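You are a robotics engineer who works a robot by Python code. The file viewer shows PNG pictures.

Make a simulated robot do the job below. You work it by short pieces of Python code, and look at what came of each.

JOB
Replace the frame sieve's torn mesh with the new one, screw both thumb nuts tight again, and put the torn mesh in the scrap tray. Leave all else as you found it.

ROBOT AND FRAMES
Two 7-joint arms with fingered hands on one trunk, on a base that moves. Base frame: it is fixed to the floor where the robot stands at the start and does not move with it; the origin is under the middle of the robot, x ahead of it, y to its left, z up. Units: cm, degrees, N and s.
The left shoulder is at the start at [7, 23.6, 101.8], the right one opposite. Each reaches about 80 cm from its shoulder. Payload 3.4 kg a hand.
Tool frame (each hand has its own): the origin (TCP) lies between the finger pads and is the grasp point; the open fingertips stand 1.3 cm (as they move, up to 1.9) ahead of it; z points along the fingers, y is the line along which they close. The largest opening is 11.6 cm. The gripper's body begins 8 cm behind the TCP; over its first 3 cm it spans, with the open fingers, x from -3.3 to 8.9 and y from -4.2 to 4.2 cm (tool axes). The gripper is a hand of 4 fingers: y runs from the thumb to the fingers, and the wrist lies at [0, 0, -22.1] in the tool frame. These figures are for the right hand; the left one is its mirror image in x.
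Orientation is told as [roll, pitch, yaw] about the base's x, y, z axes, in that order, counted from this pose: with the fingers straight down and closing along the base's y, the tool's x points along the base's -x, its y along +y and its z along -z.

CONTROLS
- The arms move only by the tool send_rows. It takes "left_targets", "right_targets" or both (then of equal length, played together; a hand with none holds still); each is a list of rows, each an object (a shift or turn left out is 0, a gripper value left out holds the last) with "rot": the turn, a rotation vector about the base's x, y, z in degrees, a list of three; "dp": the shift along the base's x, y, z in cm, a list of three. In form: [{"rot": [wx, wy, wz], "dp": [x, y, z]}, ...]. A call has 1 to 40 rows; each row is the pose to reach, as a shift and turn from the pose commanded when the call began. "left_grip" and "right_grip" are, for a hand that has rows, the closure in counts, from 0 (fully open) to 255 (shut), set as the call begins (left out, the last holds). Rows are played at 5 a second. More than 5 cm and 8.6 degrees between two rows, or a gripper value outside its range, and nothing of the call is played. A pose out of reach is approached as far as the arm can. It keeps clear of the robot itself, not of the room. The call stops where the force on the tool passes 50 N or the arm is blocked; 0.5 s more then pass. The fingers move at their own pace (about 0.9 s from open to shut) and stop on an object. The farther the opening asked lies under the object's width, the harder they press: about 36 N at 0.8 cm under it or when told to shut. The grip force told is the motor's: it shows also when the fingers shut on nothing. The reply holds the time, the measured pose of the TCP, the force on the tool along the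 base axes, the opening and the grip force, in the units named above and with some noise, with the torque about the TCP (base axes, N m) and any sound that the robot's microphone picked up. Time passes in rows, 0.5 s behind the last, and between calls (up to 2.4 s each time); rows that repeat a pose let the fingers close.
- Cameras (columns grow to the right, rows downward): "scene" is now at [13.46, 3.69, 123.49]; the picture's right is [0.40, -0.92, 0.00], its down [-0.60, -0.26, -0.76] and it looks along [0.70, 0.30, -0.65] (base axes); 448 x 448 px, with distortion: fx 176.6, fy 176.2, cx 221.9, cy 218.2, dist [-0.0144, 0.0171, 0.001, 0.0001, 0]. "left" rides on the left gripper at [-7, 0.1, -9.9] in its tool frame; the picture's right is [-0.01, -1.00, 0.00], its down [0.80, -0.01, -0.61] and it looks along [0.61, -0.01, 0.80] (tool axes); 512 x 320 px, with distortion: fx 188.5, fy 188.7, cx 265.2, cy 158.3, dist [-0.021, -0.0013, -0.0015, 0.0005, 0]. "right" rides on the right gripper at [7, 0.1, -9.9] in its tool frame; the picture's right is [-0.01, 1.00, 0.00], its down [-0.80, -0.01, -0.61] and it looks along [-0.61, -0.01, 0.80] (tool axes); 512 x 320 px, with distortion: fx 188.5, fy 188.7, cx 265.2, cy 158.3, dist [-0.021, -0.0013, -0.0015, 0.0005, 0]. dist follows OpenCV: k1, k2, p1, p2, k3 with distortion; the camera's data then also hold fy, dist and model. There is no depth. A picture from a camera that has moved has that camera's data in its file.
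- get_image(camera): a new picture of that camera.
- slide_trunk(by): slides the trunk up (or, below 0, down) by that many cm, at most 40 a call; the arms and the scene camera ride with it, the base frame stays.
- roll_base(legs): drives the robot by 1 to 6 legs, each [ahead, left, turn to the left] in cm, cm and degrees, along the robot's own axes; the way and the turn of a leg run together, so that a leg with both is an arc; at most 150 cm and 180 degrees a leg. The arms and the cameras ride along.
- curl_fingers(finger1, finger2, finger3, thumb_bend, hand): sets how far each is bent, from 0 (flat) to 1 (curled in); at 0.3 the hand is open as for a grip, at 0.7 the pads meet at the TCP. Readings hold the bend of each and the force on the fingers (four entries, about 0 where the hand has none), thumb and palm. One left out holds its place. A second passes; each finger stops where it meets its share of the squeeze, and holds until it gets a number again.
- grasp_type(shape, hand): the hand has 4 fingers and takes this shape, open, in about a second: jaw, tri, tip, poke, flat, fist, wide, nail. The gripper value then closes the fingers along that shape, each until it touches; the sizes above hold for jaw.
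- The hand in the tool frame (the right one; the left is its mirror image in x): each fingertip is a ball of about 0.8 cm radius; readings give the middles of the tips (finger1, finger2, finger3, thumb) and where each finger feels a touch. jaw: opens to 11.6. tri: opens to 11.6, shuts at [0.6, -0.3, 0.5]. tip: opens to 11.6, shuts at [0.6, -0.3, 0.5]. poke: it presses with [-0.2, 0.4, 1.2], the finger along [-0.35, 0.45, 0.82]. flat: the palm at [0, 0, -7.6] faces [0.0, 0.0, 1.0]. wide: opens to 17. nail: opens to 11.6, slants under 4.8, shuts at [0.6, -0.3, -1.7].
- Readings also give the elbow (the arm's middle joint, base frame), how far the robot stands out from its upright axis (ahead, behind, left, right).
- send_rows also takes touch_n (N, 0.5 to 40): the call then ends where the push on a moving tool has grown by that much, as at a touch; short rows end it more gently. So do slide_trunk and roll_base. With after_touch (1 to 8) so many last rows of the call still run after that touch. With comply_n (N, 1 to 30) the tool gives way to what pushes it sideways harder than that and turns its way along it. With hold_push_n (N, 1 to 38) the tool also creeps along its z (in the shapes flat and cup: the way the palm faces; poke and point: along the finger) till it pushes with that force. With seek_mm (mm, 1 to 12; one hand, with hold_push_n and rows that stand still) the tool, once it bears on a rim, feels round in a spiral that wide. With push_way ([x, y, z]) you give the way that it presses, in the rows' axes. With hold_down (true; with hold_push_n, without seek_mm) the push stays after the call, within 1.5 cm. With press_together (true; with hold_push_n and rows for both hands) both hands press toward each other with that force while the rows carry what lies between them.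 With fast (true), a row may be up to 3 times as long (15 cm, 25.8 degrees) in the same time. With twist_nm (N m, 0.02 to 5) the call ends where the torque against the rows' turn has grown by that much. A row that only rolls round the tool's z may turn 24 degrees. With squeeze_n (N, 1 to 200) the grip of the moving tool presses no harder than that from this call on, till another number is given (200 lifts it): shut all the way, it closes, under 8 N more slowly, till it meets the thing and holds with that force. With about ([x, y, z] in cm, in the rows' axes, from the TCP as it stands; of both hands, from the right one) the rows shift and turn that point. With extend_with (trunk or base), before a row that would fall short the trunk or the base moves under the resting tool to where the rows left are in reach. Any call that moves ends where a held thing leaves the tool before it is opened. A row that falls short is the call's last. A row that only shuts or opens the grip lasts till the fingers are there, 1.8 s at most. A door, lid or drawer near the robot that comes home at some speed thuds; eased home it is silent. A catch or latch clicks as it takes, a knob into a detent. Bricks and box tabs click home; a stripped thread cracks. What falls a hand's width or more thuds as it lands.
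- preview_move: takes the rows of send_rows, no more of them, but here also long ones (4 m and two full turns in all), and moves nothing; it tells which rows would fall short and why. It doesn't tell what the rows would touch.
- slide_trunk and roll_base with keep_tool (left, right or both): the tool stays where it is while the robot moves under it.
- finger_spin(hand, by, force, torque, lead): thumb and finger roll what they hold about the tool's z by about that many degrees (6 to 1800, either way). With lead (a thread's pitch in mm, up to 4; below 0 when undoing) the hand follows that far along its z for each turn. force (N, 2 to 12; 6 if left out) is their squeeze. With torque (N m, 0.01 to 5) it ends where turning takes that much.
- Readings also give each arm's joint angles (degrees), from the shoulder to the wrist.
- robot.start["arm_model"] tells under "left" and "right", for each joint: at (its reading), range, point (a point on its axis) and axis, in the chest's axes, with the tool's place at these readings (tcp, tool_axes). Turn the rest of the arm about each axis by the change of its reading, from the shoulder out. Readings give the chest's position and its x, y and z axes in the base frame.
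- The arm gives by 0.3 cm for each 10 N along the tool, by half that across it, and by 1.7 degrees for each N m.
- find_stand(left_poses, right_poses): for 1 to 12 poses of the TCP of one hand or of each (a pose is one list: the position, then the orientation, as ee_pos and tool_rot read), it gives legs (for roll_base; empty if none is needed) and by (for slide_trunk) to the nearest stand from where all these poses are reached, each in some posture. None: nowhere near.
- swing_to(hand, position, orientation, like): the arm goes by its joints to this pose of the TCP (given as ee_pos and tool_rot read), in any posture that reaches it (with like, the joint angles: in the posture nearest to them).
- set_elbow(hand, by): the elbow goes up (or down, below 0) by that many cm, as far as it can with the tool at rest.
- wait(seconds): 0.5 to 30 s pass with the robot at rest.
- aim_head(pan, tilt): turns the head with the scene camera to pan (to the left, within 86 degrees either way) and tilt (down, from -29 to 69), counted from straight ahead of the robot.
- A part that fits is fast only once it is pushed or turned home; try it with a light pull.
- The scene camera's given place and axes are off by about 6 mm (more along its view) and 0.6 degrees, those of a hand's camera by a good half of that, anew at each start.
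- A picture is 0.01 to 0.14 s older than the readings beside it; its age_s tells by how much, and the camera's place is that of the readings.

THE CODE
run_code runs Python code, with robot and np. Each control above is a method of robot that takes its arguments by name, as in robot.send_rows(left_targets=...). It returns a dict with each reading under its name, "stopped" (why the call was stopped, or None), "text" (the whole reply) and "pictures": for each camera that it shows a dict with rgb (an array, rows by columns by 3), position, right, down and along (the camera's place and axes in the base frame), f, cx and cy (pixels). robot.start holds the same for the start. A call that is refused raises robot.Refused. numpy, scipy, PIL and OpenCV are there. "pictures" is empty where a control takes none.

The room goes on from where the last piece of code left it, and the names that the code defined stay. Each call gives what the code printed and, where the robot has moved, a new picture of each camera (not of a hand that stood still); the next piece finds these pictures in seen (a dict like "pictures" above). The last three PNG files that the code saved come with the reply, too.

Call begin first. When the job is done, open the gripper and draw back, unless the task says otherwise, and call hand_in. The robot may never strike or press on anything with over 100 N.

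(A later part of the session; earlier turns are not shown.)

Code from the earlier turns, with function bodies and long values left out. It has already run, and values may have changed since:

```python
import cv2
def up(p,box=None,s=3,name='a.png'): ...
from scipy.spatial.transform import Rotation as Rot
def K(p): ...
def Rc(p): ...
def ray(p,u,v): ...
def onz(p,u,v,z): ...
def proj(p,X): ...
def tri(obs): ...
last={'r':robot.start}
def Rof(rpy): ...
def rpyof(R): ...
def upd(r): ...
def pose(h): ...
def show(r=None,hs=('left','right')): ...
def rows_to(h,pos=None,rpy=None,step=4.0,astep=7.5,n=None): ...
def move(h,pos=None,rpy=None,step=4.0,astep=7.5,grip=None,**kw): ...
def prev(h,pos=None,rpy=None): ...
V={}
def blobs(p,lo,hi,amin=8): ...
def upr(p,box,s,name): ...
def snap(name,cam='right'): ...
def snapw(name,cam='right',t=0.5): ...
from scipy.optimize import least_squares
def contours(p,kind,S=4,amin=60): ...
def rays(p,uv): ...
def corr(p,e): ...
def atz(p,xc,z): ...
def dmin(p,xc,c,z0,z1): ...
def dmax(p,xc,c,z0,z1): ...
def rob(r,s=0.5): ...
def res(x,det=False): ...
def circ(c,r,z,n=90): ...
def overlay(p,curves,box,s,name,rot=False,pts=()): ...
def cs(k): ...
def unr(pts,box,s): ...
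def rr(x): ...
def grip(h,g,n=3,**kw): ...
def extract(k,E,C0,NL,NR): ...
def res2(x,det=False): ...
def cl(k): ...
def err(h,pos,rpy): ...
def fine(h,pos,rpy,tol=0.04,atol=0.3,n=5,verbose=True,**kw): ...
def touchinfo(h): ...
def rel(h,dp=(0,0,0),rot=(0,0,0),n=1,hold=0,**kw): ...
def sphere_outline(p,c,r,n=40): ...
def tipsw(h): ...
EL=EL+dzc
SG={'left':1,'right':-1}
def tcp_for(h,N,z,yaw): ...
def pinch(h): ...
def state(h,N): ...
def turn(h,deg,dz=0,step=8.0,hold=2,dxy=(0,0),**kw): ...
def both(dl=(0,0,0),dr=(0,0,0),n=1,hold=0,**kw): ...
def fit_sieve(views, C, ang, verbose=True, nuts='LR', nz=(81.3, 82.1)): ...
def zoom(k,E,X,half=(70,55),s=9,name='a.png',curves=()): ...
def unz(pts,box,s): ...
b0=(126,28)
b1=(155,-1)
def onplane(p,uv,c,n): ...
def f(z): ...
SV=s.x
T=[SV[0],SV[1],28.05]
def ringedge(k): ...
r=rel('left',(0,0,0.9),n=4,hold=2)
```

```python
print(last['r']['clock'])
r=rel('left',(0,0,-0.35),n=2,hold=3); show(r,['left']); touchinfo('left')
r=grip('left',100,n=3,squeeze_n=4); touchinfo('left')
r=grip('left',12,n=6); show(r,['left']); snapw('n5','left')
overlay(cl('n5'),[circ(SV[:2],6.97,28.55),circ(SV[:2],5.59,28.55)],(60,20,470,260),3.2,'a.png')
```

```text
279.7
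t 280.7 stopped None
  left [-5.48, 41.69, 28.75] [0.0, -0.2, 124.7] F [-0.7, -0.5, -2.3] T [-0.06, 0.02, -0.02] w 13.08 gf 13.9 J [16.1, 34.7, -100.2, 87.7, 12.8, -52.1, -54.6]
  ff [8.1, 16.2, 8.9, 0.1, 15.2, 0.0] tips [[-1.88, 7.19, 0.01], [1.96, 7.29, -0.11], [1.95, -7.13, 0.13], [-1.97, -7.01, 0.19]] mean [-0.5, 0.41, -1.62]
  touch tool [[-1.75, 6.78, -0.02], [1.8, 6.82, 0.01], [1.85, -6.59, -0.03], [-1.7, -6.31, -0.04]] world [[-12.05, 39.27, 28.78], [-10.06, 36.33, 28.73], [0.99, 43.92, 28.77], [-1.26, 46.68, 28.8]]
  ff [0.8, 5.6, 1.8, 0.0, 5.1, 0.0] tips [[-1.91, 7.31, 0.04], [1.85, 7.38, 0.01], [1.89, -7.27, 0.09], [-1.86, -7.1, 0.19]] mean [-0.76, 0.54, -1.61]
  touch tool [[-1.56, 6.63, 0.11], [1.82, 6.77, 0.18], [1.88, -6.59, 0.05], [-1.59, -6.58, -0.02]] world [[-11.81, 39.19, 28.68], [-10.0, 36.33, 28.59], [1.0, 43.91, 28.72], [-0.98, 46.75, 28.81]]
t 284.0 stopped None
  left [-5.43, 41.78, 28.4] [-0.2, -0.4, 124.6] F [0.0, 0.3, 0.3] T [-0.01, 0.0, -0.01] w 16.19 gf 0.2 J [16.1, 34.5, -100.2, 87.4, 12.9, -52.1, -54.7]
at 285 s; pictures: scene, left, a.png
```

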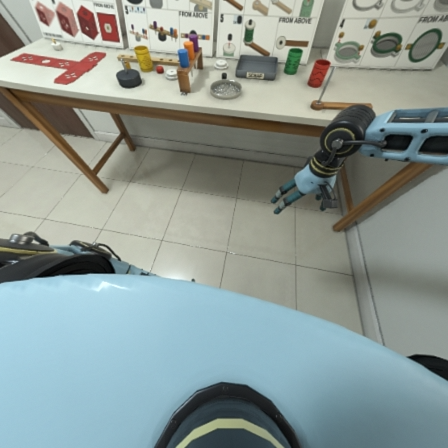

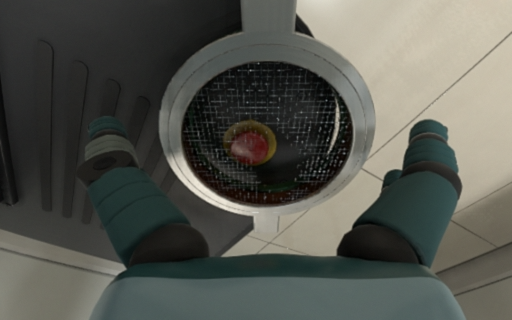

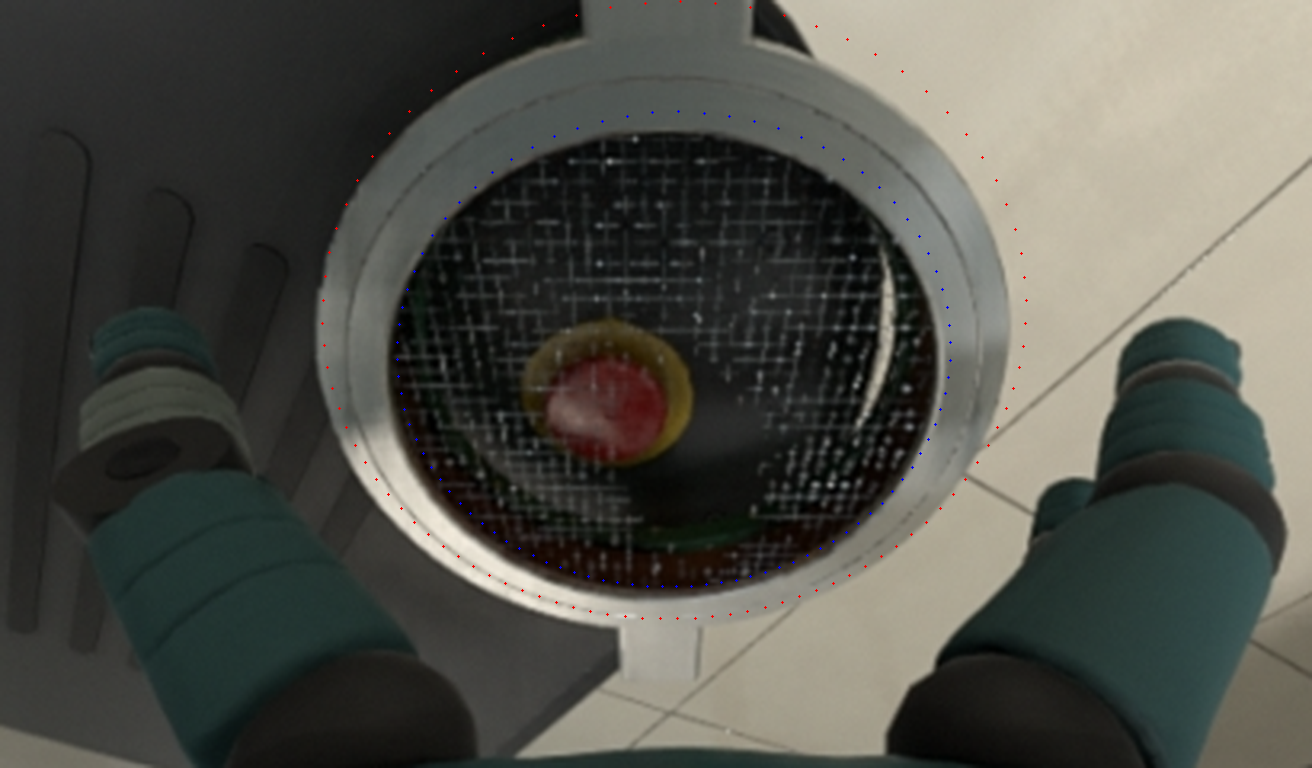

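```python
p=cl('n5'); o=unz([(317,310),(1008,320),(665,35),(665,630),(400,140),(900,110),(420,530),(900,545)],(60,20),3.2)
i_=unz([(388,360),(935,350),(665,132),(665,597)],(60,20),3.2)
s=least_squares(lambda c:np.r_[np.linalg.norm(atz(p,rays(p,o),28.55)-c,axis=1)-6.97,np.linalg.norm(atz(p,rays(p,i_),28.55)-c,axis=1)-5.59],SV[:2]); print(s.x,s.fun); SC=s.x
r=grip('left',0,n=2)
T=[*SC,26.7]; r=move('left',T,[0,0,125],step=0.6,touch_n=4); fine('left',T,[0,0,125],tol=0.12,atol=0.6,n=2); show(None,['left'])
r=grip('left',100,n=8,squeeze_n=6); show(r,['left']); touchinfo('left')
def creep(h,nw=3,t=2):
    for i in range(nw):
        snapw('n4',h,t); r=last['r']; print(r['clock'],r[h+'_mean force'],r[h+'_width'],r[h+'_finger forces'],[None if a is None else a[2] for a in (r.get(h+'_touch') or [])])
r=rel('left',(0,0,1.0),n=4,hold=1); show(r,['left']); touchinfo('left')
creep('left')
```

```text
[-5.26 41.33] [ 0.06 -0.04 -0.03  0.16  0.01  0.   -0.25 -0.02  0.1  -0.02  0.08  0.06]
  err [ 0.02  0.01 -0.22] [ 0.08  0.06 -0.3 ]
  err [-0.09  0.05  0.04] [ 0.06 -0.08 -0.  ]
t 287.1 stopped None
  left [-5.17, 41.28, 26.66] [0.1, 0.0, 125.0] F [0.5, -0.6, 0.0] T [0.0, 0.01, -0.01] w 16.81 gf 0.1 J [15.4, 31.3, -100.0, 81.0, 13.4, -48.6, -55.2]
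t 289.7 stopped None
  left [-5.21, 41.23, 26.92] [-0.1, -0.1, 124.6] F [-1.3, 0.1, 6.3] T [0.12, -0.09, -0.01] w 14.34 gf 5.0 J [15.5, 31.4, -100.1, 81.5, 13.1, -49.0, -55.1]
  ff [3.3, 3.2, 2.2, 0.1, 4.7, 0.0] tips [[-2.0, 7.96, -0.42], [1.88, 8.03, -0.34], [1.94, -8.04, -0.44], [-1.91, -8.04, -0.39]] mean [-0.49, -0.27, 2.92]
  touch tool [[-1.83, 6.6, -1.92], [1.71, 6.58, -1.86], [1.66, -6.69, -1.68], [-1.83, -6.8, -1.79]] world [[-11.68, 38.98, 28.83], [-9.66, 36.08, 28.77], [1.24, 43.66, 28.61], [-0.65, 46.59, 28.73]]
t 290.9 stopped None
  left [-5.23, 41.33, 27.55] [0.1, 0.0, 124.7] F [0.4, 0.5, -0.6] T [-0.03, -0.02, -0.04] w 13.81 gf 5.8 J [15.9, 32.8, -100.0, 84.2, 13.3, -50.2, -55.3]
  ff [4.0, 3.9, 3.1, 0.1, 4.7, 0.1] tips [[-1.91, 7.71, -0.15], [1.84, 7.6, -0.29], [1.91, -7.62, -0.08], [-1.88, -7.6, -0.1]] mean None
  touch tool [[-1.78, 6.7, -0.99], [1.76, 6.74, -1.04], [1.53, -6.59, -0.93], [-1.8, -6.6, -1.04]] world [[-11.75, 38.98, 28.55], [-9.77, 36.05, 28.6], [1.06, 43.82, 28.47], [-0.83, 46.57, 28.58]]
292.9 [-0.26, 0.43, -0.32] 13.73 [4.2, 4.1, 3.2, 0.0, 5.2, 0.0] [-1.03, -0.94, -0.91, -1.0]
294.9 [-0.51, 0.08, -0.19] 13.71 [4.2, 4.6, 2.9, 0.1, 5.5, 0.1] [-1.04, -1.01, -1.02, -1.03]
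296.9 [-0.52, -0.25, 0.06] 13.71 [4.2, 4.4, 2.9, 0.0, 5.4, 0.0] [-1.01, -1.02, -0.93, -1.01]
at 297 s; pictures: scene, left
```

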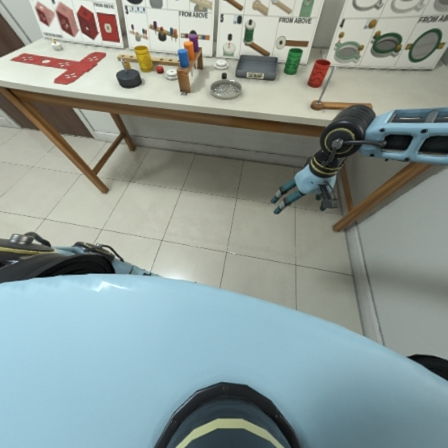

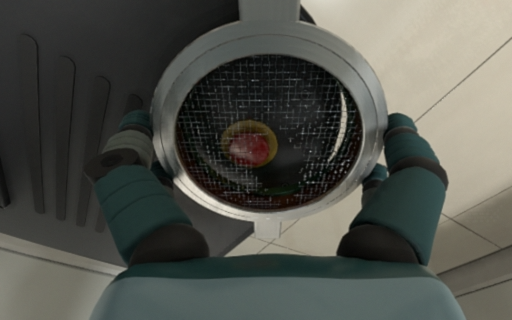

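```python
r=grip('left',0,n=6); r=rel('left',(0,0,12),n=5); show(r,['left']); snapw('n6','left')
def Rzy(z,y):
    z=np.array(z,float); z/=np.linalg.norm(z); y=np.array(y,float); y=y-z*(y@z); y/=np.linalg.norm(y); return np.c_[np.cross(y,z),y,z]
for az in (35,60,90,0):
  a=np.radians(az); u=np.array([np.cos(a),np.sin(a),0])
  c={35:SC,60:SC,90:np.array([-12,47.]),0:np.array([0.5,36])}[az]
  for sy in (1,-1):
    R=Rzy(-u,[0,0,sy]); P=np.r_[c,27.15]+u*6.4
    print(az,sy,P,rpyof(R),robot.find_stand(left_poses=[[*P,*rpyof(R)],[*(P+u*6),*rpyof(R)]])['text'].replace('\n',' '))
p=cl('n6'); up(V['n6'],(100,0,420,220),4,'a.png')
```

```text
t 300.8 stopped None
  left [-5.11, 41.34, 39.62] [0.1, 0.1, 124.8] F [0.1, -0.5, 0.2] T [0.06, -0.04, -0.03] w 16.9 gf 0.1 J [21.1, 47.2, -100.1, 117.4, 14.5, -68.6, -53.4]
35 1 [-0.02 45.   27.15] [ 90.   0. 125.] legs: [] by: -40.0
35 -1 [-0.02 45.   27.15] [-90.   0. -55.] legs: [] by: -40.0
60 1 [-2.06 46.87 27.15] [ 90.   0. 150.] legs: [[45.0, -7.5, 0.0]] by: -40.0
60 -1 [-2.06 46.87 27.15] [-90.   0. -30.] legs: [[45.0, -7.5, 0.0]] by: -40.0
90 1 [-12.    53.4   27.15] [ 90.   0. 180.] legs: [] by: -40.0
90 -1 [-12.    53.4   27.15] [-90.   0.   0.] legs: [] by: -40.0
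0 1 [ 6.9  36.   27.15] [90.  0. 90.] legs: [[22.5, -22.5, 0.0]] by: -30.0
0 -1 [ 6.9  36.   27.15] [-90.   0. -90.] legs: [[22.5, -22.5, 0.0]] by: -30.0
at 301 s; pictures: scene, left, a.png
```

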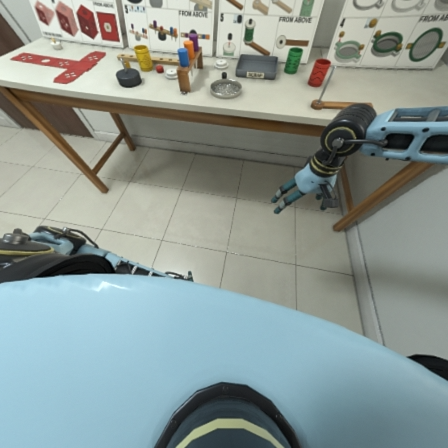

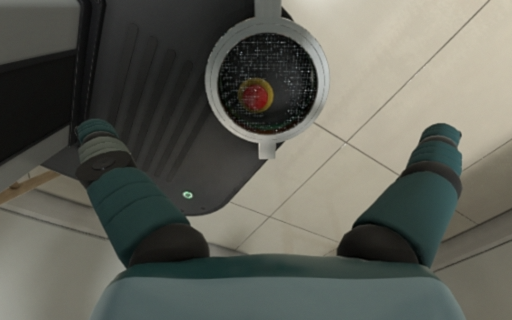

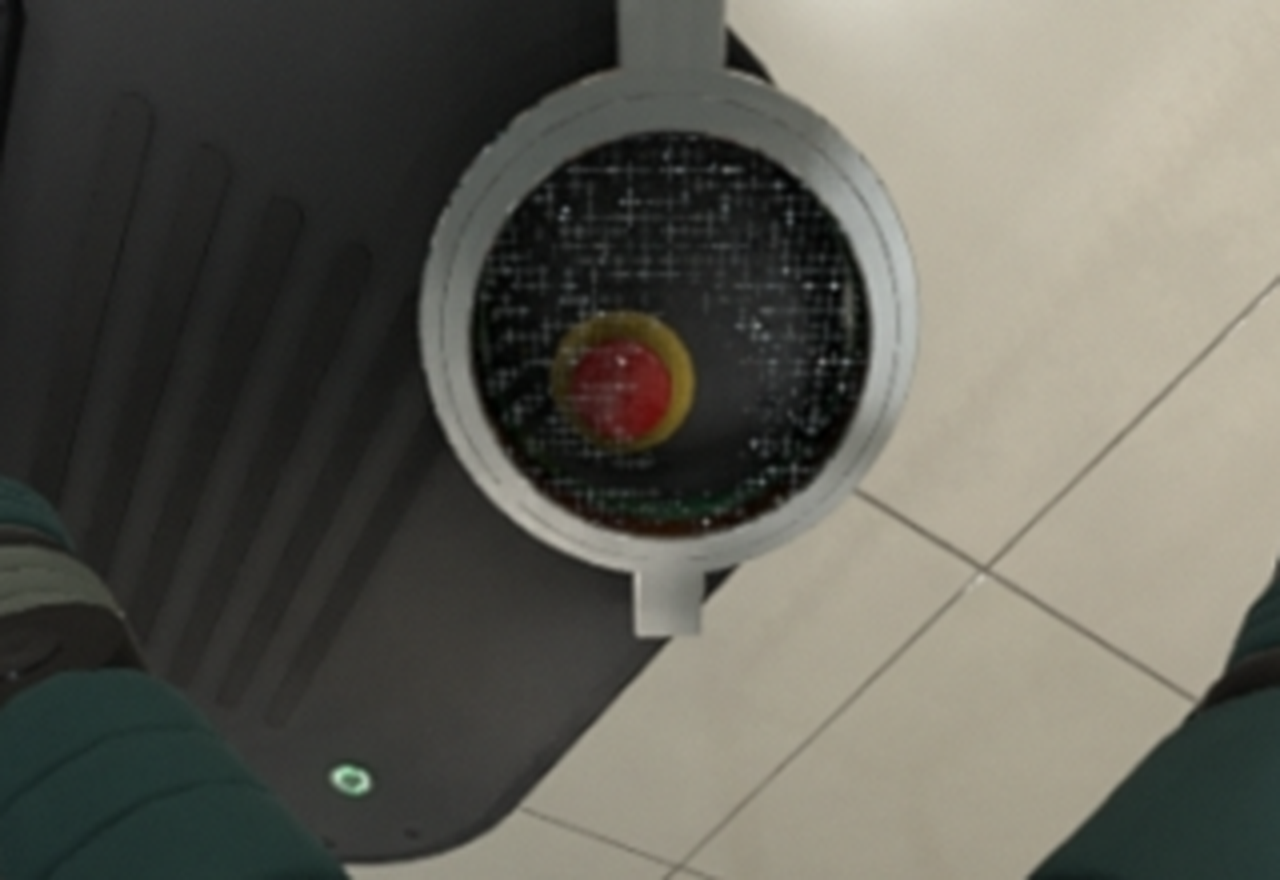

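```python
print('estop',tri([(cl('n1'),*unz([(550,422)],b1,6)[0]),(cl('n0'),*unz([(630,505)],b0,6)[0]),(cl('n6'),*unz([(623,382)],(100,0),4)[0])]))
print('led',tri([(cl('n1'),54,33),(cl('n6'),*unz([(350,780)],(100,0),4)[0])]))
u=np.array([np.cos(np.radians(35)),np.sin(np.radians(35))]); w=np.array([-u[1],u[0]])
for k,pts in (('n1',unz([(100,660),(400,710),(1108,10),(1045,195),(670,700),(790,625),(895,540)],b1,6)),('n6',unz([(540,770),(660,645),(740,570),(725,25),(775,80)],(100,0),4)),('n0',unz([(595,955),(720,815),(800,725)],b0,6))):
    for uv in pts:
        X=onz(cl(k),*uv,23.5); print(k,X,'u,w',round((X[:2]-SC)@u,2),round((X[:2]-SC)@w,2))
r=upd(robot.grasp_type(shape='jaw',hand='right'))
prev('right',[30,15,55],[0,-20,140])
```

```text
estop (array([-5.54, 39.1 , 24.64]), [0.03, 0.08, 0.07])
led (array([-5.65, 14.9 , 25.16]), [0.0, 0.0])
n1 [ 2.84 27.78 23.5 ] u,w -1.13 -15.75
n1 [ 2.84 35.85 23.5 ] u,w 3.49 -9.14
n1 [-14.88  48.91  23.5 ] u,w -3.53 11.73
n1 [-11.71  48.84  23.5 ] u,w -0.97 9.85
n1 [ 1.18 43.13 23.5 ] u,w 6.31 -2.22
n1 [-1.48 45.84 23.5 ] u,w 5.68 1.53
n1 [-4.11 47.89 23.5 ] u,w 4.7 4.71
n6 [ 2.41 19.35 23.5 ] u,w -6.32 -22.4
n6 [ 2.68 29.79 23.5 ] u,w -0.12 -14.01
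n6 [ 3.08 35.01 23.5 ] u,w 3.21 -9.96
n6 [-8.53 48.69 23.5 ] u,w 1.54 7.91
n6 [-6.59 48.55 23.5 ] u,w 3.04 6.67
n0 [ 2.73 21.81 23.5 ] u,w -4.65 -20.57
n0 [ 2.78 30.54 23.5 ] u,w 0.39 -13.45
n0 [ 2.79 35.26 23.5 ] u,w 3.11 -9.59
every row is in reach
right fingertips at the last pose, as now bent (base frame): [[27.0, 8.9, 53.9], [24.3, 11.2, 55.3], [32.7, 21.3, 55.3], [35.4, 19.1, 54.0]]
at 302 s; pictures: scene
```

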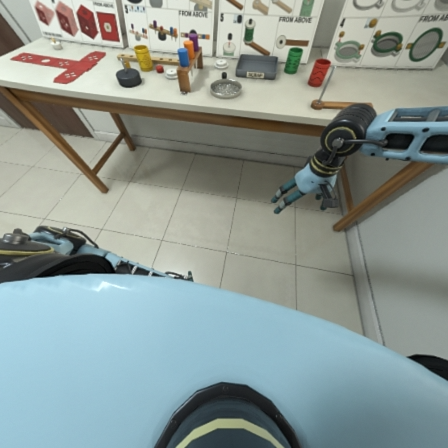

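```python
def prev2(h,way):
    p,R=pose(h); rows=[]
    for pos,rpy in way:
        rows.append({'dp':(np.array(pos,float)-p).tolist(),'rot':Rot.from_matrix(Rof(rpy)@R.T).as_rotvec(degrees=True).tolist()})
    return robot.preview_move(**{h+'_targets':rows})['text']
r=upd(robot.grasp_type(shape='jaw',hand='left')); r=grip('left',230,n=3)
for xy in [(-5,41),(2,47),(4,49),(6,51),(-12,52),(-12,55),(-12,58)]:
    yaw=125 if xy[0]>-10 else 90
    print(xy,prev2('left',[([*xy,36],[0,0,yaw])]+[([*xy,z],[0,0,yaw]) for z in (30,27,26,25,24,23,22)]).split('\n')[0][:260])
```

```text
(-5, 41) left hand would fall short: row 4, 5, 6, 7, 8 (row 4: the arm would meet the robot's body; short by 0.4 cm and 0.0 degrees; no clear posture reaches the last pose from here; it does with the base 0.0 cm ahead and -20.0 to the left; with extend_with the robot l
(2, 47) left hand would fall short: row 5, 6, 7, 8 (row 5: the arm would meet the robot's body; short by 0.4 cm and 0.0 degrees; no clear posture reaches the last pose from here; it does with the base 0.0 cm ahead and -10.0 to the left; with extend_with the robot look
(4, 49) every row is in reach
(6, 51) every row is in reach
(-12, 52) left hand would fall short: row 4, 5, 6, 7, 8 (row 4: the arm would meet the robot's body; short by 0.4 cm and 0.0 degrees; no clear posture reaches the last pose from here; it does with the base -7.1 cm ahead and -7.1 to the left; with extend_with the robot l
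(-12, 55) left hand would fall short: row 4, 5, 6, 7, 8 (row 4: the arm would meet the robot's body; short by 0.4 cm and 0.0 degrees; no clear posture reaches the last pose from here; it does with the base -10.0 cm ahead and 0.0 to the left; with extend_with the robot l
(-12, 58) every row is in reach
at 306 s; pictures: scene, left
```

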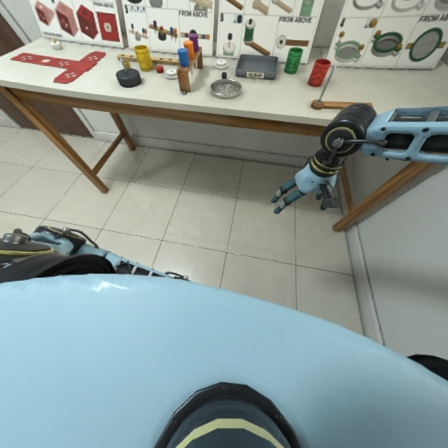

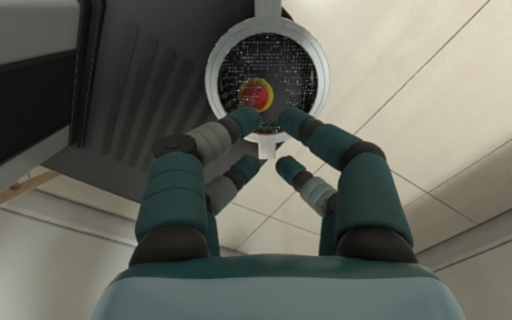

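```python
r=upd(robot.grasp_type(shape='wide',hand='left')); r=grip('left',12,n=3)
def sieve_on_base(k):
    # dark inner opening of the bright base ring -> centre
    p=cl(k); g=cv2.cvtColor(p['rgb'],cv2.COLOR_RGB2GRAY).astype(np.float32); c=SC.copy()
    from scipy.ndimage import map_coordinates
    for it in range(3):
        pts=[]
        for t in np.linspace(0,2*np.pi,48,endpoint=False):
            rr=np.linspace(5.0,6.2,49); X=np.c_[c[0]+rr*np.cos(t),c[1]+rr*np.sin(t),np.full(49,28.55)]; uv=proj(p,X)
            v=map_coordinates(g,[uv[:,1],uv[:,0]],order=1); d=np.gradient(np.log(v+15)); pts.append(X[np.argmax(d),:2])
        pts=np.array(pts); s=least_squares(lambda z:np.linalg.norm(pts-z[:2],axis=1)-z[2],[*c,5.6],loss='soft_l1',f_scale=0.05); c=s.x[:2]
    return s.x
r=move('left',[*SC,33],[0,0,125],step=2); snapw('n7','left'); z=sieve_on_base('n7'); print(z); SC=z[:2]
T=[*SC,27.85]; r=move('left',T,[0,0,125],step=0.9); fine('left',T,[0,0,125],tol=0.12,atol=0.6,n=3,verbose=False)
r=grip('left',100,n=6,squeeze_n=6); r=grip('left',100,n=3,squeeze_n=18); show(r,['left']); touchinfo('left')
def tz(h): return np.mean([a[2] for a in last['r'][h+'_touch'] if a is not None])
r=rel('left',(0,0,0.9),n=4,hold=1)
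for i in range(14):
    snapw('n4','left',1.5); r=last['r']; print(r['clock'],'Fz',r['left_mean force'][2],'z',r['left_ee_pos'][2],'w',r['left_width'],'gf',r['left_finger_force'],'touch',round(tz('left'),2),ringedge('n4'),r['left_finger forces'])
    if tz('left')>0.2: break
    if r['left_mean force'][2]>-3.2: rel('left',(0,0,0.3),n=1)
```

```text
[-5.31 41.44  5.57]
t 314.4 stopped None
  left [-5.38, 41.35, 28.07] [-0.5, 0.1, 124.8] F [1.1, 1.3, 6.3] T [0.03, 0.0, -0.21] w 13.48 gf 18.0 J [16.0, 33.7, -100.3, 86.2, 12.4, -51.5, -54.3]
  ff [16.6, 16.2, 16.1, 0.0, 17.8, 0.0] tips [[-1.91, 7.4, 0.02], [1.89, 7.42, -0.07], [1.87, -7.26, 0.0], [-1.97, -7.23, -0.02]] mean [1.28, 2.04, 4.92]
  touch tool [[-1.75, 6.72, -0.68], [1.82, 6.62, -0.7], [1.85, -6.6, -0.53], [-1.82, -6.62, -0.46]] world [[-11.9, 38.95, 28.69], [-9.78, 36.07, 28.72], [1.09, 43.6, 28.66], [-0.99, 46.62, 28.58]]
STOP stopped in row 5 (left hand): the held thing left the tool; the commanded pose is now the measured one
317.7 Fz 0.89 z 29.21 w 10.43 gf 0.1 touch 1.02 [np.float64(71.08), np.float64(197.74)] [0.0, 0.1, 0.1, 0.0, 0.7, 0.0]
at 318 s; pictures: scene, left
```

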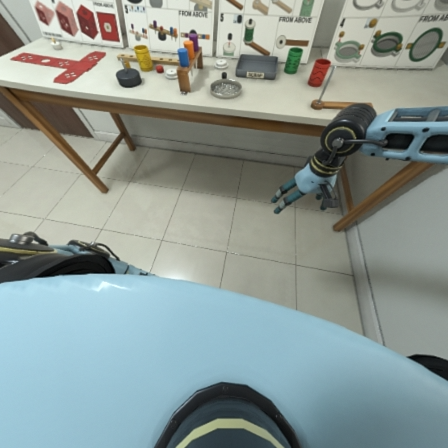

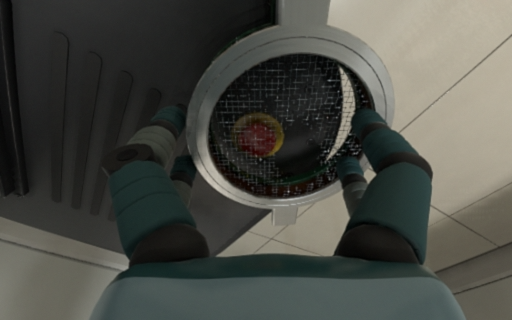

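```python
touchinfo('left')
r=rel('left',(0,0,1.5),n=6); r=rel('left',(0,0,8),n=4); r=grip('left',40,n=3); snapw('n8','left',1)
r=move('left',[-4,42,41],[0,0,190]); snapw('n9','left')
b8=zoom('n8',EL,[-4.3,42.2,28.5],(100,85),6,'a.png');b9=zoom('n9',EL,[-4.3,42.2,28.5],(100,85),6,'b.png')
```

```text
ff [0.0, 0.1, 0.1, 0.0, 0.7, 0.0] tips [[-1.9, 5.99, 0.51], [1.87, 5.98, 0.55], [1.97, -5.91, 0.49], [-1.89, -6.05, 0.46]] mean [0.05, -0.38, 0.89]
  touch tool [None, None, None, [-2.35, -6.62, 1.02]] world [None, None, None, [-1.69, 46.81, 28.14]]
n8 (183, 10, 383, 180) 6
n9 (168, 3, 368, 173) 6
at 326 s; pictures: scene, left, a.png, b.png
```

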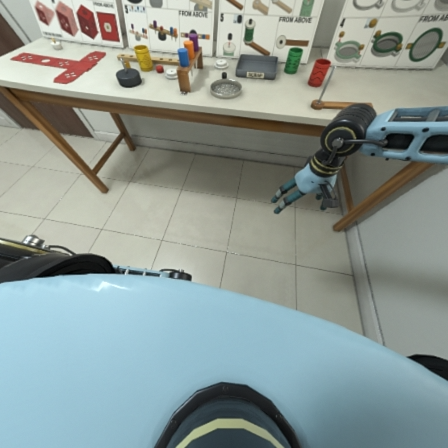

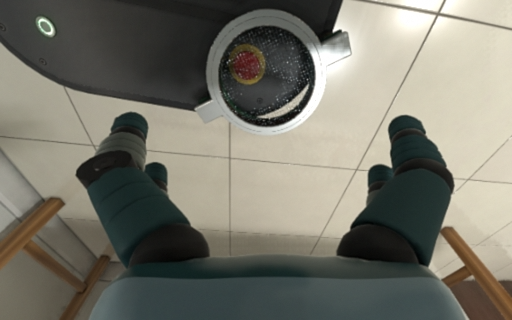

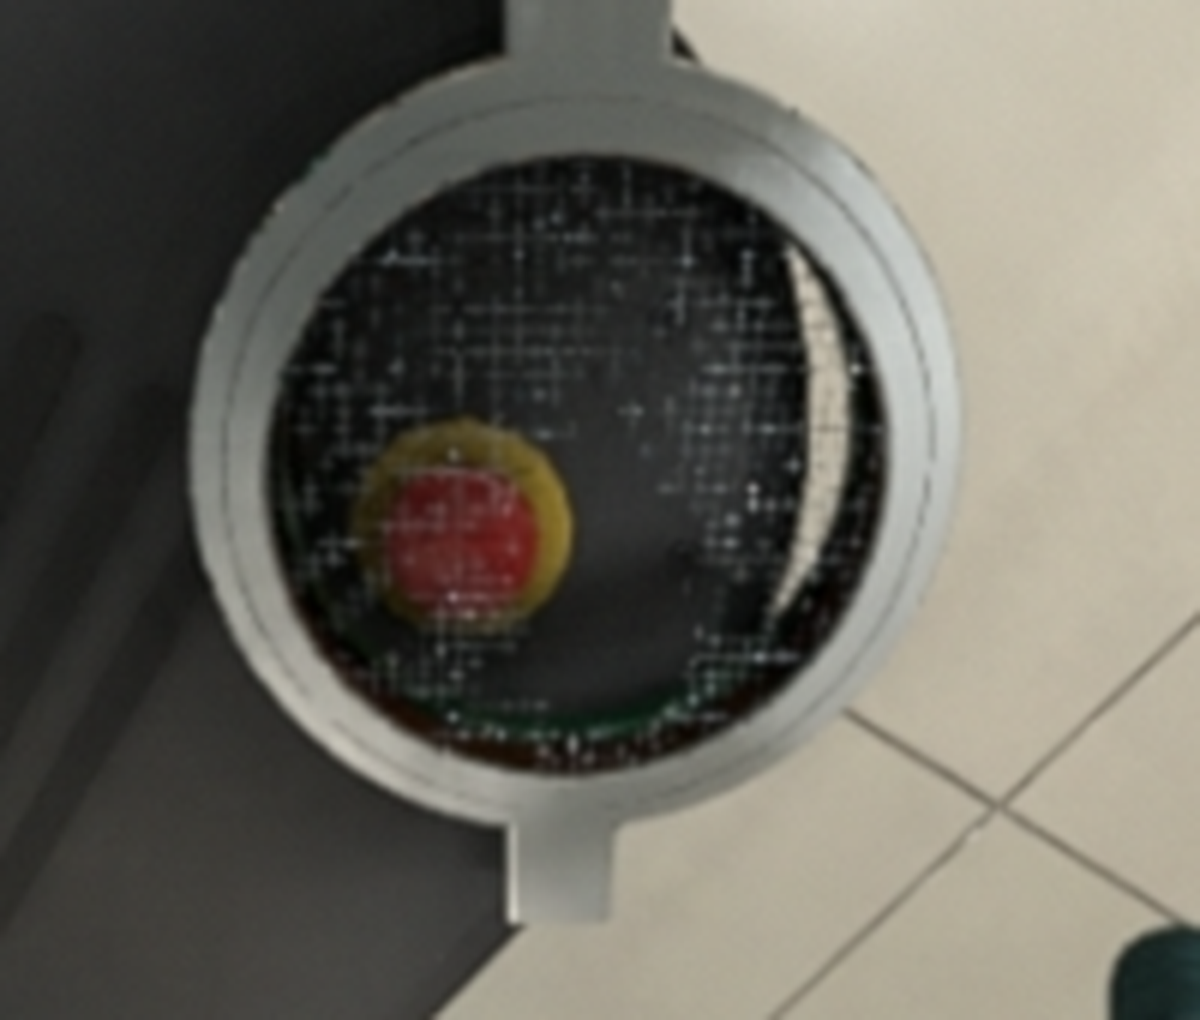

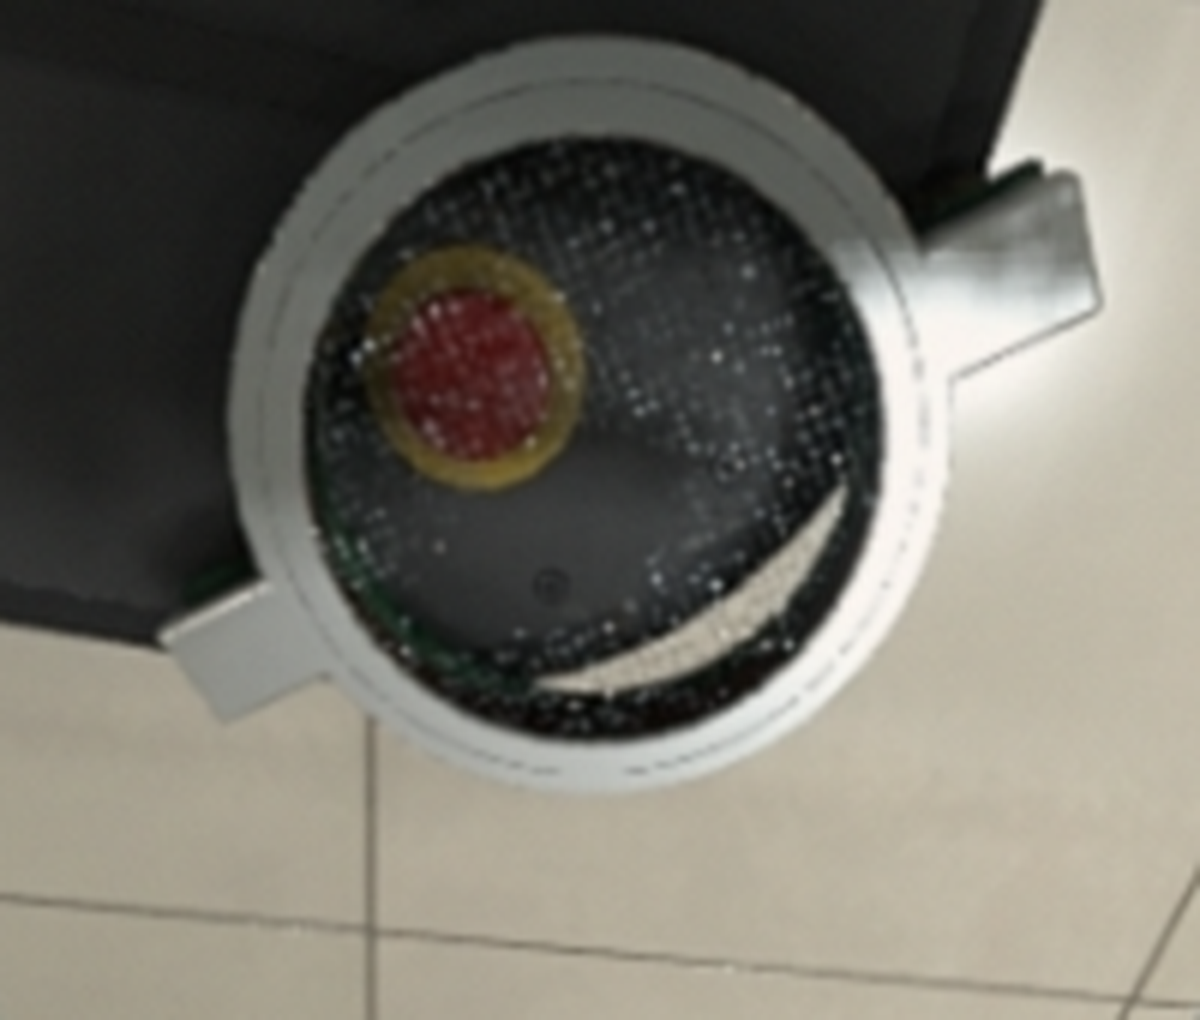

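```python
p=cl('f5'); Cc=np.array([65.8,27.72]); axx=(np.array([65.08,36.03])-Cc); axx/=np.linalg.norm(axx)
def rad(X): return (X[:2]-Cc)@axx
for nme,Y,z in (('base bottom',298,78.03),('green top',440,80.83)):
    uv=unz([(655,Y)],(185,90),8)[0]; print(nme,rad(onz(p,*uv,z)))
for nme,Y in (('base bottom',298),('base top',335),('base top2',347),('green bottom',393),('green top',440)):
    uv=unz([(655,Y)],(185,90),8)[0]; o,d=ray(p,*uv); t=(9.6-rad(o))/(d[:2]@axx); print(nme,(o+t*d)[2])
for nme,a,b,z in (('base w',(548,345),(762,345),78.9),('green w',(530,400),(785,400),80.3)):
    A,B=unz([a,b],(185,90),8); print(nme,np.linalg.norm(onz(p,*A,z)-onz(p,*B,z)))
c8=unz([(510,922),(608,922)],b8[:2],6); c9=unz([(160,635),(226,722)],b9[:2],6)
for a,b in zip(c8,c9): print('B',tri([(cl('n8'),*a),(cl('n9'),*b)]))
for a in unz([(1078,175),(1103,305),(160,635),(226,722)],b9[:2],6): print(onz(cl('n9'),*a,28.55))
SC=np.array([-4.7,41.9]); print(sieve_on_base('n8'),sieve_on_base('n9'))
```

```text
base bottom 9.641410886947634
green top 9.631811212662484
base bottom 77.95313118846954
base top 78.77142908867873
base top2 79.02334624418768
green bottom 79.93367003060186
green top 80.78215702040599
base w 2.2681256389060054
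green w 2.4952709968692415
B (array([-0.14, 33.5 , 28.87]), [0.04, 0.04])
B (array([ 1.68, 34.86, 28.88]), [0.06, 0.06])
[-11.3   48.94  28.55]
[-9.56 50.23 28.55]
[-0.02 33.4  28.55]
[ 1.79 34.78 28.55]
[-4.74 41.85  5.58] [-4.8  41.84  5.54]
at 326 s; pictures: none, as the robot has not moved
```

```python
def curl(h,p1=None,p2=None):
    a={}
    if p1 is not None: a.update(finger1=p1,thumb_bend=p1)
    if p2 is not None: a.update(finger2=p2,finger3=p2)
    return upd(robot.curl_fingers(hand=h,**a))
r=move('left',[-8,46.5,38],[0,0,125])
r=upd(robot.grasp_type(shape='jaw',hand='left')); r=grip('left',0,n=2,squeeze_n=6)
r=curl('left',0.55,0.08); print(r['left_fingertips'],r['left_bend'],r['left_width'],r['left_shape'])
r=move('left',[-9,48,34],[0,0,125],step=2); print(r['left_fingertips'],r['left_bend']); snapw('o0','left')
up(V['o0'],(130,0,400,220),5,'a.png'); print(sieve_on_base('o0'))
```

```text
[[-1.85, 5.24, 0.78], [1.86, 8.04, -0.39], [1.97, -7.97, -0.27], [-1.84, -5.02, 0.84]] [0.39, 0.14, 0.15, 0.33] 8.84 fingers
[[-1.89, 4.58, 0.97], [1.93, 8.52, -0.64], [1.93, -8.49, -0.58], [-1.8, -3.85, 0.83]] [0.43, 0.08, 0.09, 0.38]
[-4.7  41.75  5.54]
at 332 s; pictures: scene, left, a.png
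```

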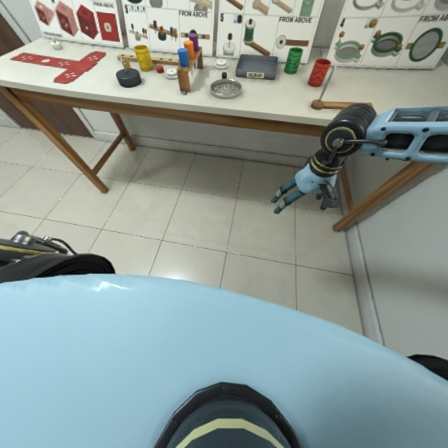

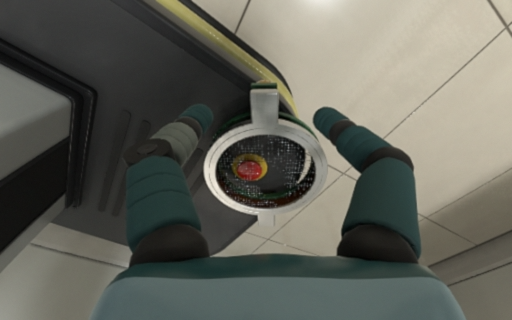

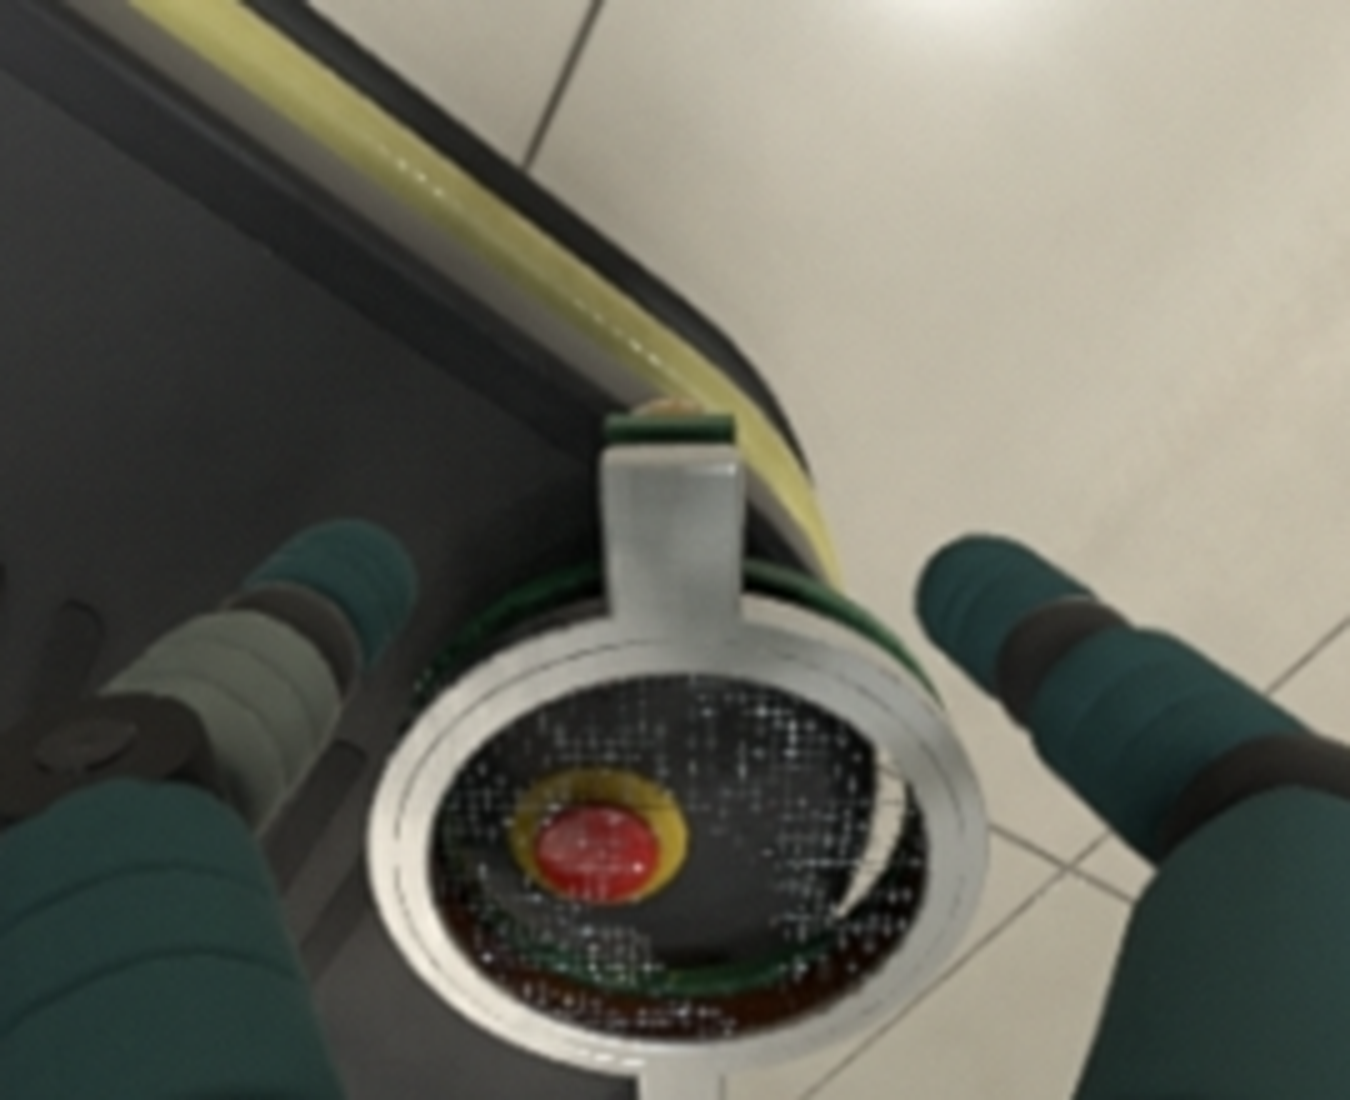

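```python
r=upd(robot.wait(seconds=2)); print(r['left_fingertips'],r['left_bend'])
r=rel('left',(0,0,0.01),squeeze_n=12); print(r['left_fingertips'],r['left_bend'],r['left_shape'])
for b in (0.55,0.6,0.63,0.7,0.8):
    r=curl('left',b); r=upd(robot.wait(seconds=1)); print(b,r['left_fingertips'],r['left_bend'],r['left_width'],r['left_finger_force'])
r=curl('left',0.5); r=upd(robot.wait(seconds=1)); print(r['left_fingertips'],r['left_bend'])
```

```text
[[-1.87, 4.24, 0.76], [1.93, 8.52, -0.64], [1.93, -8.49, -0.58], [-1.94, -3.08, 0.55]] [0.46, 0.08, 0.09, 0.55]
[[-1.89, 3.68, 0.68], [1.93, 8.52, -0.64], [1.93, -8.49, -0.58], [-1.94, -3.08, 0.55]] [0.5, 0.08, 0.09, 0.55] fingers
0.55 [[-1.9, 2.95, 0.52], [1.93, 8.52, -0.64], [1.93, -8.49, -0.58], [-1.94, -3.08, 0.55]] [0.55, 0.08, 0.09, 0.55] 4.59 0.1
0.6 [[-1.9, 2.32, 0.57], [1.93, 8.52, -0.64], [1.93, -8.49, -0.58], [-1.86, -2.23, 0.53]] [0.6, 0.08, 0.09, 0.61] 3.07 0.0
0.63 [[-1.92, 1.8, 0.47], [1.93, 8.52, -0.64], [1.93, -8.49, -0.58], [-1.91, -1.82, 0.49]] [0.63, 0.08, 0.09, 0.63] 2.18 0.1
0.7 [[-1.85, 0.83, 0.48], [1.93, 8.52, -0.64], [1.93, -8.49, -0.58], [-1.94, -0.88, 0.52]] [0.7, 0.08, 0.09, 0.7] 0.22 0.0
0.8 [[-1.89, 0.83, 0.42], [1.93, 8.52, -0.64], [1.93, -8.49, -0.58], [-1.9, -0.33, 0.19]] [0.7, 0.08, 0.09, 0.75] 0.03 0.0
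[[-1.94, 3.63, 0.55], [1.93, 8.52, -0.64], [1.93, -8.49, -0.58], [-1.88, -3.7, 0.39]] [0.51, 0.08, 0.09, 0.5]
at 347 s; pictures: scene, left
```

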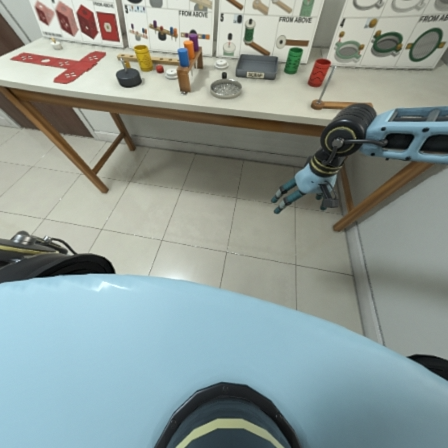

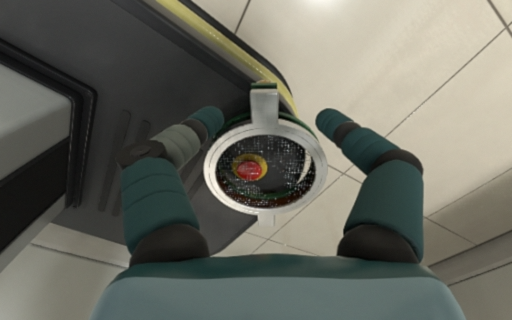

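```python
a0=unz([(603,460),(738,460)],(130,0),5); a9=unz([(1078,175),(1103,305)],b9[:2],6)
for a,b in zip(a0,a9): print(tri([(cl('o0'),*a),(cl('n9'),*b)]))
Pe=[onz(cl('o0'),*a,28.55) for a in unz([(603,460),(738,460),(612,615),(742,620)],(130,0),5)]; print(np.array(Pe))
SC=np.array([-4.72,41.8]); e=(Pe[0]+Pe[1])[:2]/2-SC; print(np.linalg.norm(e)); e/=np.linalg.norm(e); YA=np.degrees(np.arctan2(e[1],e[0])); print(YA)
PA=SC+7.95*e
def tcp1(h,N,z,yaw):
    R=Rof([0,0,yaw]); return np.r_[N[:2],z]+R@np.array([SG[h]*1.9,0,0])
r=curl('left',0.55)
T=tcp1('left',PA,31,YA); r=move('left',T,[0,0,YA],step=1.5); show(r,['left'])
T=tcp1('left',PA,27.62,YA); r=move('left',T,[0,0,YA],step=0.6,touch_n=3); fine('left',T,[0,0,YA],tol=0.1,atol=0.6,n=4); snapw('o1','left'); touchinfo('left')
def earcurves(C,e,z):
    n=np.array([-e[1],e[0]]); t=np.linspace(6.9,9.63,12)[:,None]; s=np.linspace(-1.15,1.15,10)[:,None]
    P=np.vstack([C+t*e+1.15*n,C+t*e-1.15*n,C+9.63*e+s*n]); return np.c_[P,np.full(len(P),z)]
p=cl('o1'); overlay(p,[earcurves(SC,e,28.55),earcurves(SC,e,26.6),circ(SC,5.59,28.55)]+[sphere_outline(p,c,0.75) for c in tipsw('left')],(165,70,365,230),6,'a.png')
```

```text
(array([-11.3 ,  48.94,  28.53]), [0.0, 0.0])
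(array([-9.51, 50.25, 28.56]), [0.05, 0.05])
[[-11.3   48.95  28.55]
 [ -9.47  50.25  28.55]
 [ -9.63  46.65  28.55]
 [ -7.61  47.96  28.55]]
9.641615771157811
125.9804180191602
t 348.9 stopped None
  left [-8.32, 46.84, 31.01] [-0.1, 0.3, 126.1] F [0.5, 0.6, -0.1] T [0.01, 0.0, 0.01] w 4.54 gf 0.0 J [12.3, 47.2, -99.2, 98.7, 6.7, -50.6, -51.7]
  err [ 0.01 -0.01 -0.07] [-0.2   0.1  -0.12]
  ff [0.1, 0.1, 0.1, 0.0, 0.0, 0.1] tips [[-1.95, 3.0, 0.48], [1.93, 8.52, -0.64], [1.93, -8.49, -0.58], [-1.86, -2.92, 0.42]] mean [0.03, -0.02, -0.23]
at 351 s; pictures: scene, left, a.png
```

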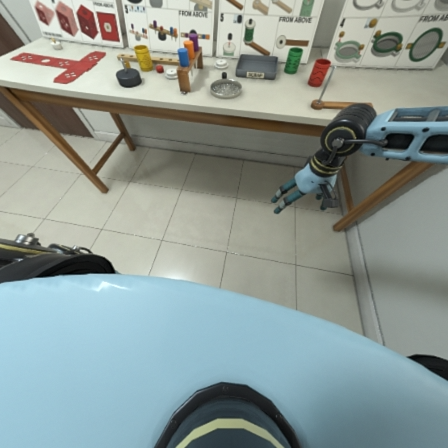

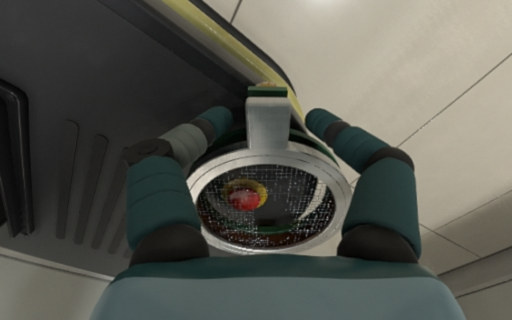

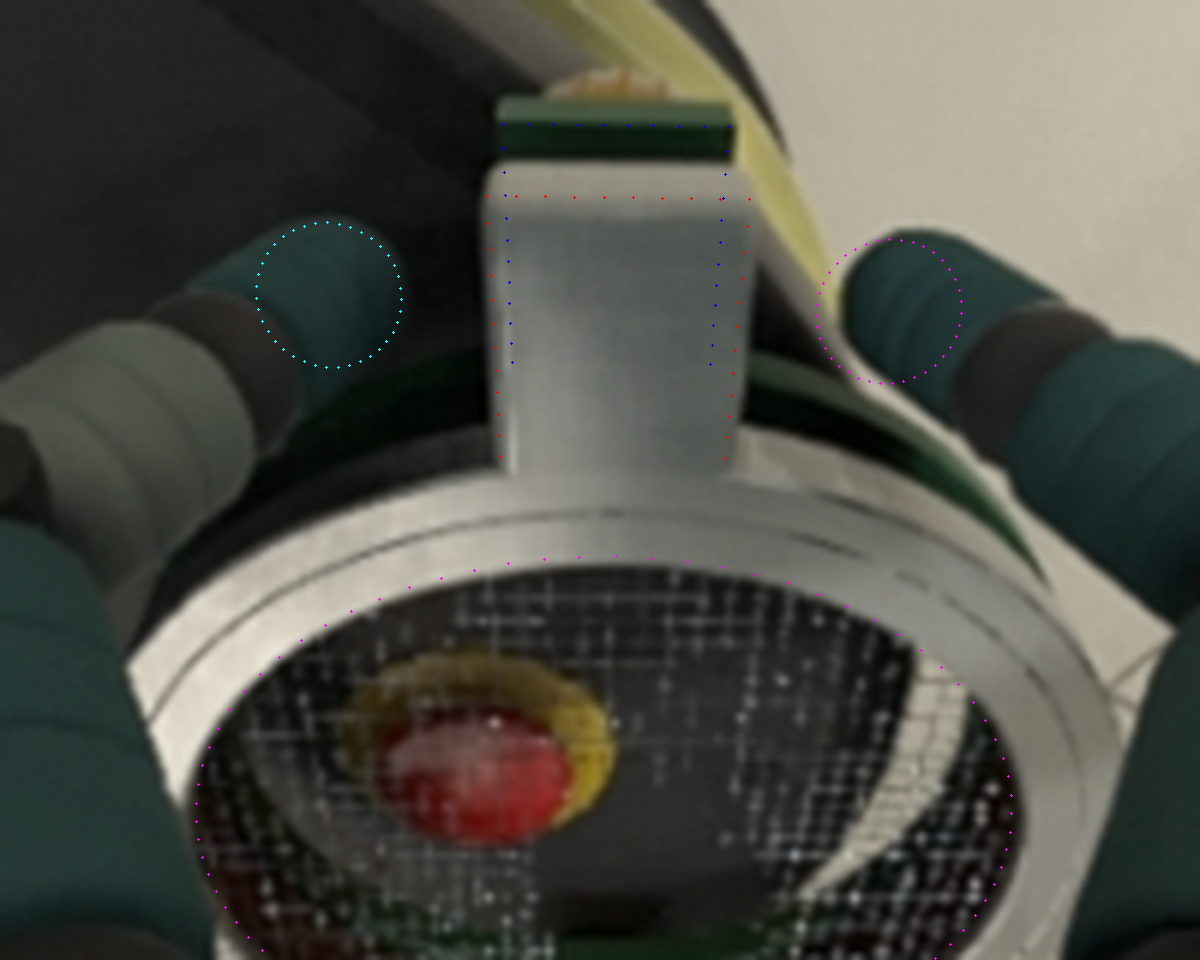

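```python
r=curl('left',0.62); touchinfo('left')
r=curl('left',0.72); upd(robot.wait(seconds=1)); show(None,['left']); touchinfo('left'); print(last['r']['left_bend'])
snapw('o2','left',1); touchinfo('left')
p=cl('o2'); overlay(p,[earcurves(SC,e,28.55),earcurves(SC,e,26.6),circ(SC,5.59,28.55)],(165,70,365,230),6,'a.png')
```

```text
ff [0.0, 0.0, 0.0, 0.0, 0.0, 0.0] tips [[-1.91, 1.99, 0.54], [1.93, 8.52, -0.64], [1.93, -8.49, -0.58], [-1.9, -1.97, 0.39]] mean [0.13, -0.05, 0.26]
t 354.0 stopped None
  left [-8.26, 46.72, 27.74] [-0.2, -0.2, 126.0] F [1.6, 2.3, 2.3] T [0.01, 0.04, -0.02] w 1.7 gf 5.8 J [11.5, 41.7, -99.0, 88.7, 7.4, -46.5, -52.2]
  ff [4.7, 0.0, 0.1, 0.1, 6.8, 0.1] tips [[-1.9, 1.89, 0.64], [1.93, 8.52, -0.64], [1.93, -8.49, -0.58], [-1.88, -1.39, 0.56]] mean [1.55, 1.13, 1.91]
  touch tool [[-1.88, 1.4, 0.63], None, None, [-1.8, -0.99, 0.53]] world [[-10.5, 47.42, 27.11], None, None, [-8.52, 48.76, 27.22]]
[0.62, 0.08, 0.09, 0.68]
  ff [4.6, 0.0, 0.0, 0.0, 6.8, 0.0] tips [[-1.96, 1.86, 0.62], [1.93, 8.52, -0.64], [1.93, -8.49, -0.58], [-1.88, -1.39, 0.56]] mean [1.82, 1.76, 1.83]
  touch tool [[-1.91, 1.44, 0.56], None, None, [-1.82, -0.95, 0.46]] world [[-10.55, 47.42, 27.18], None, None, [-8.56, 48.75, 27.29]]
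at 355 s; pictures: scene, left, a.png
```

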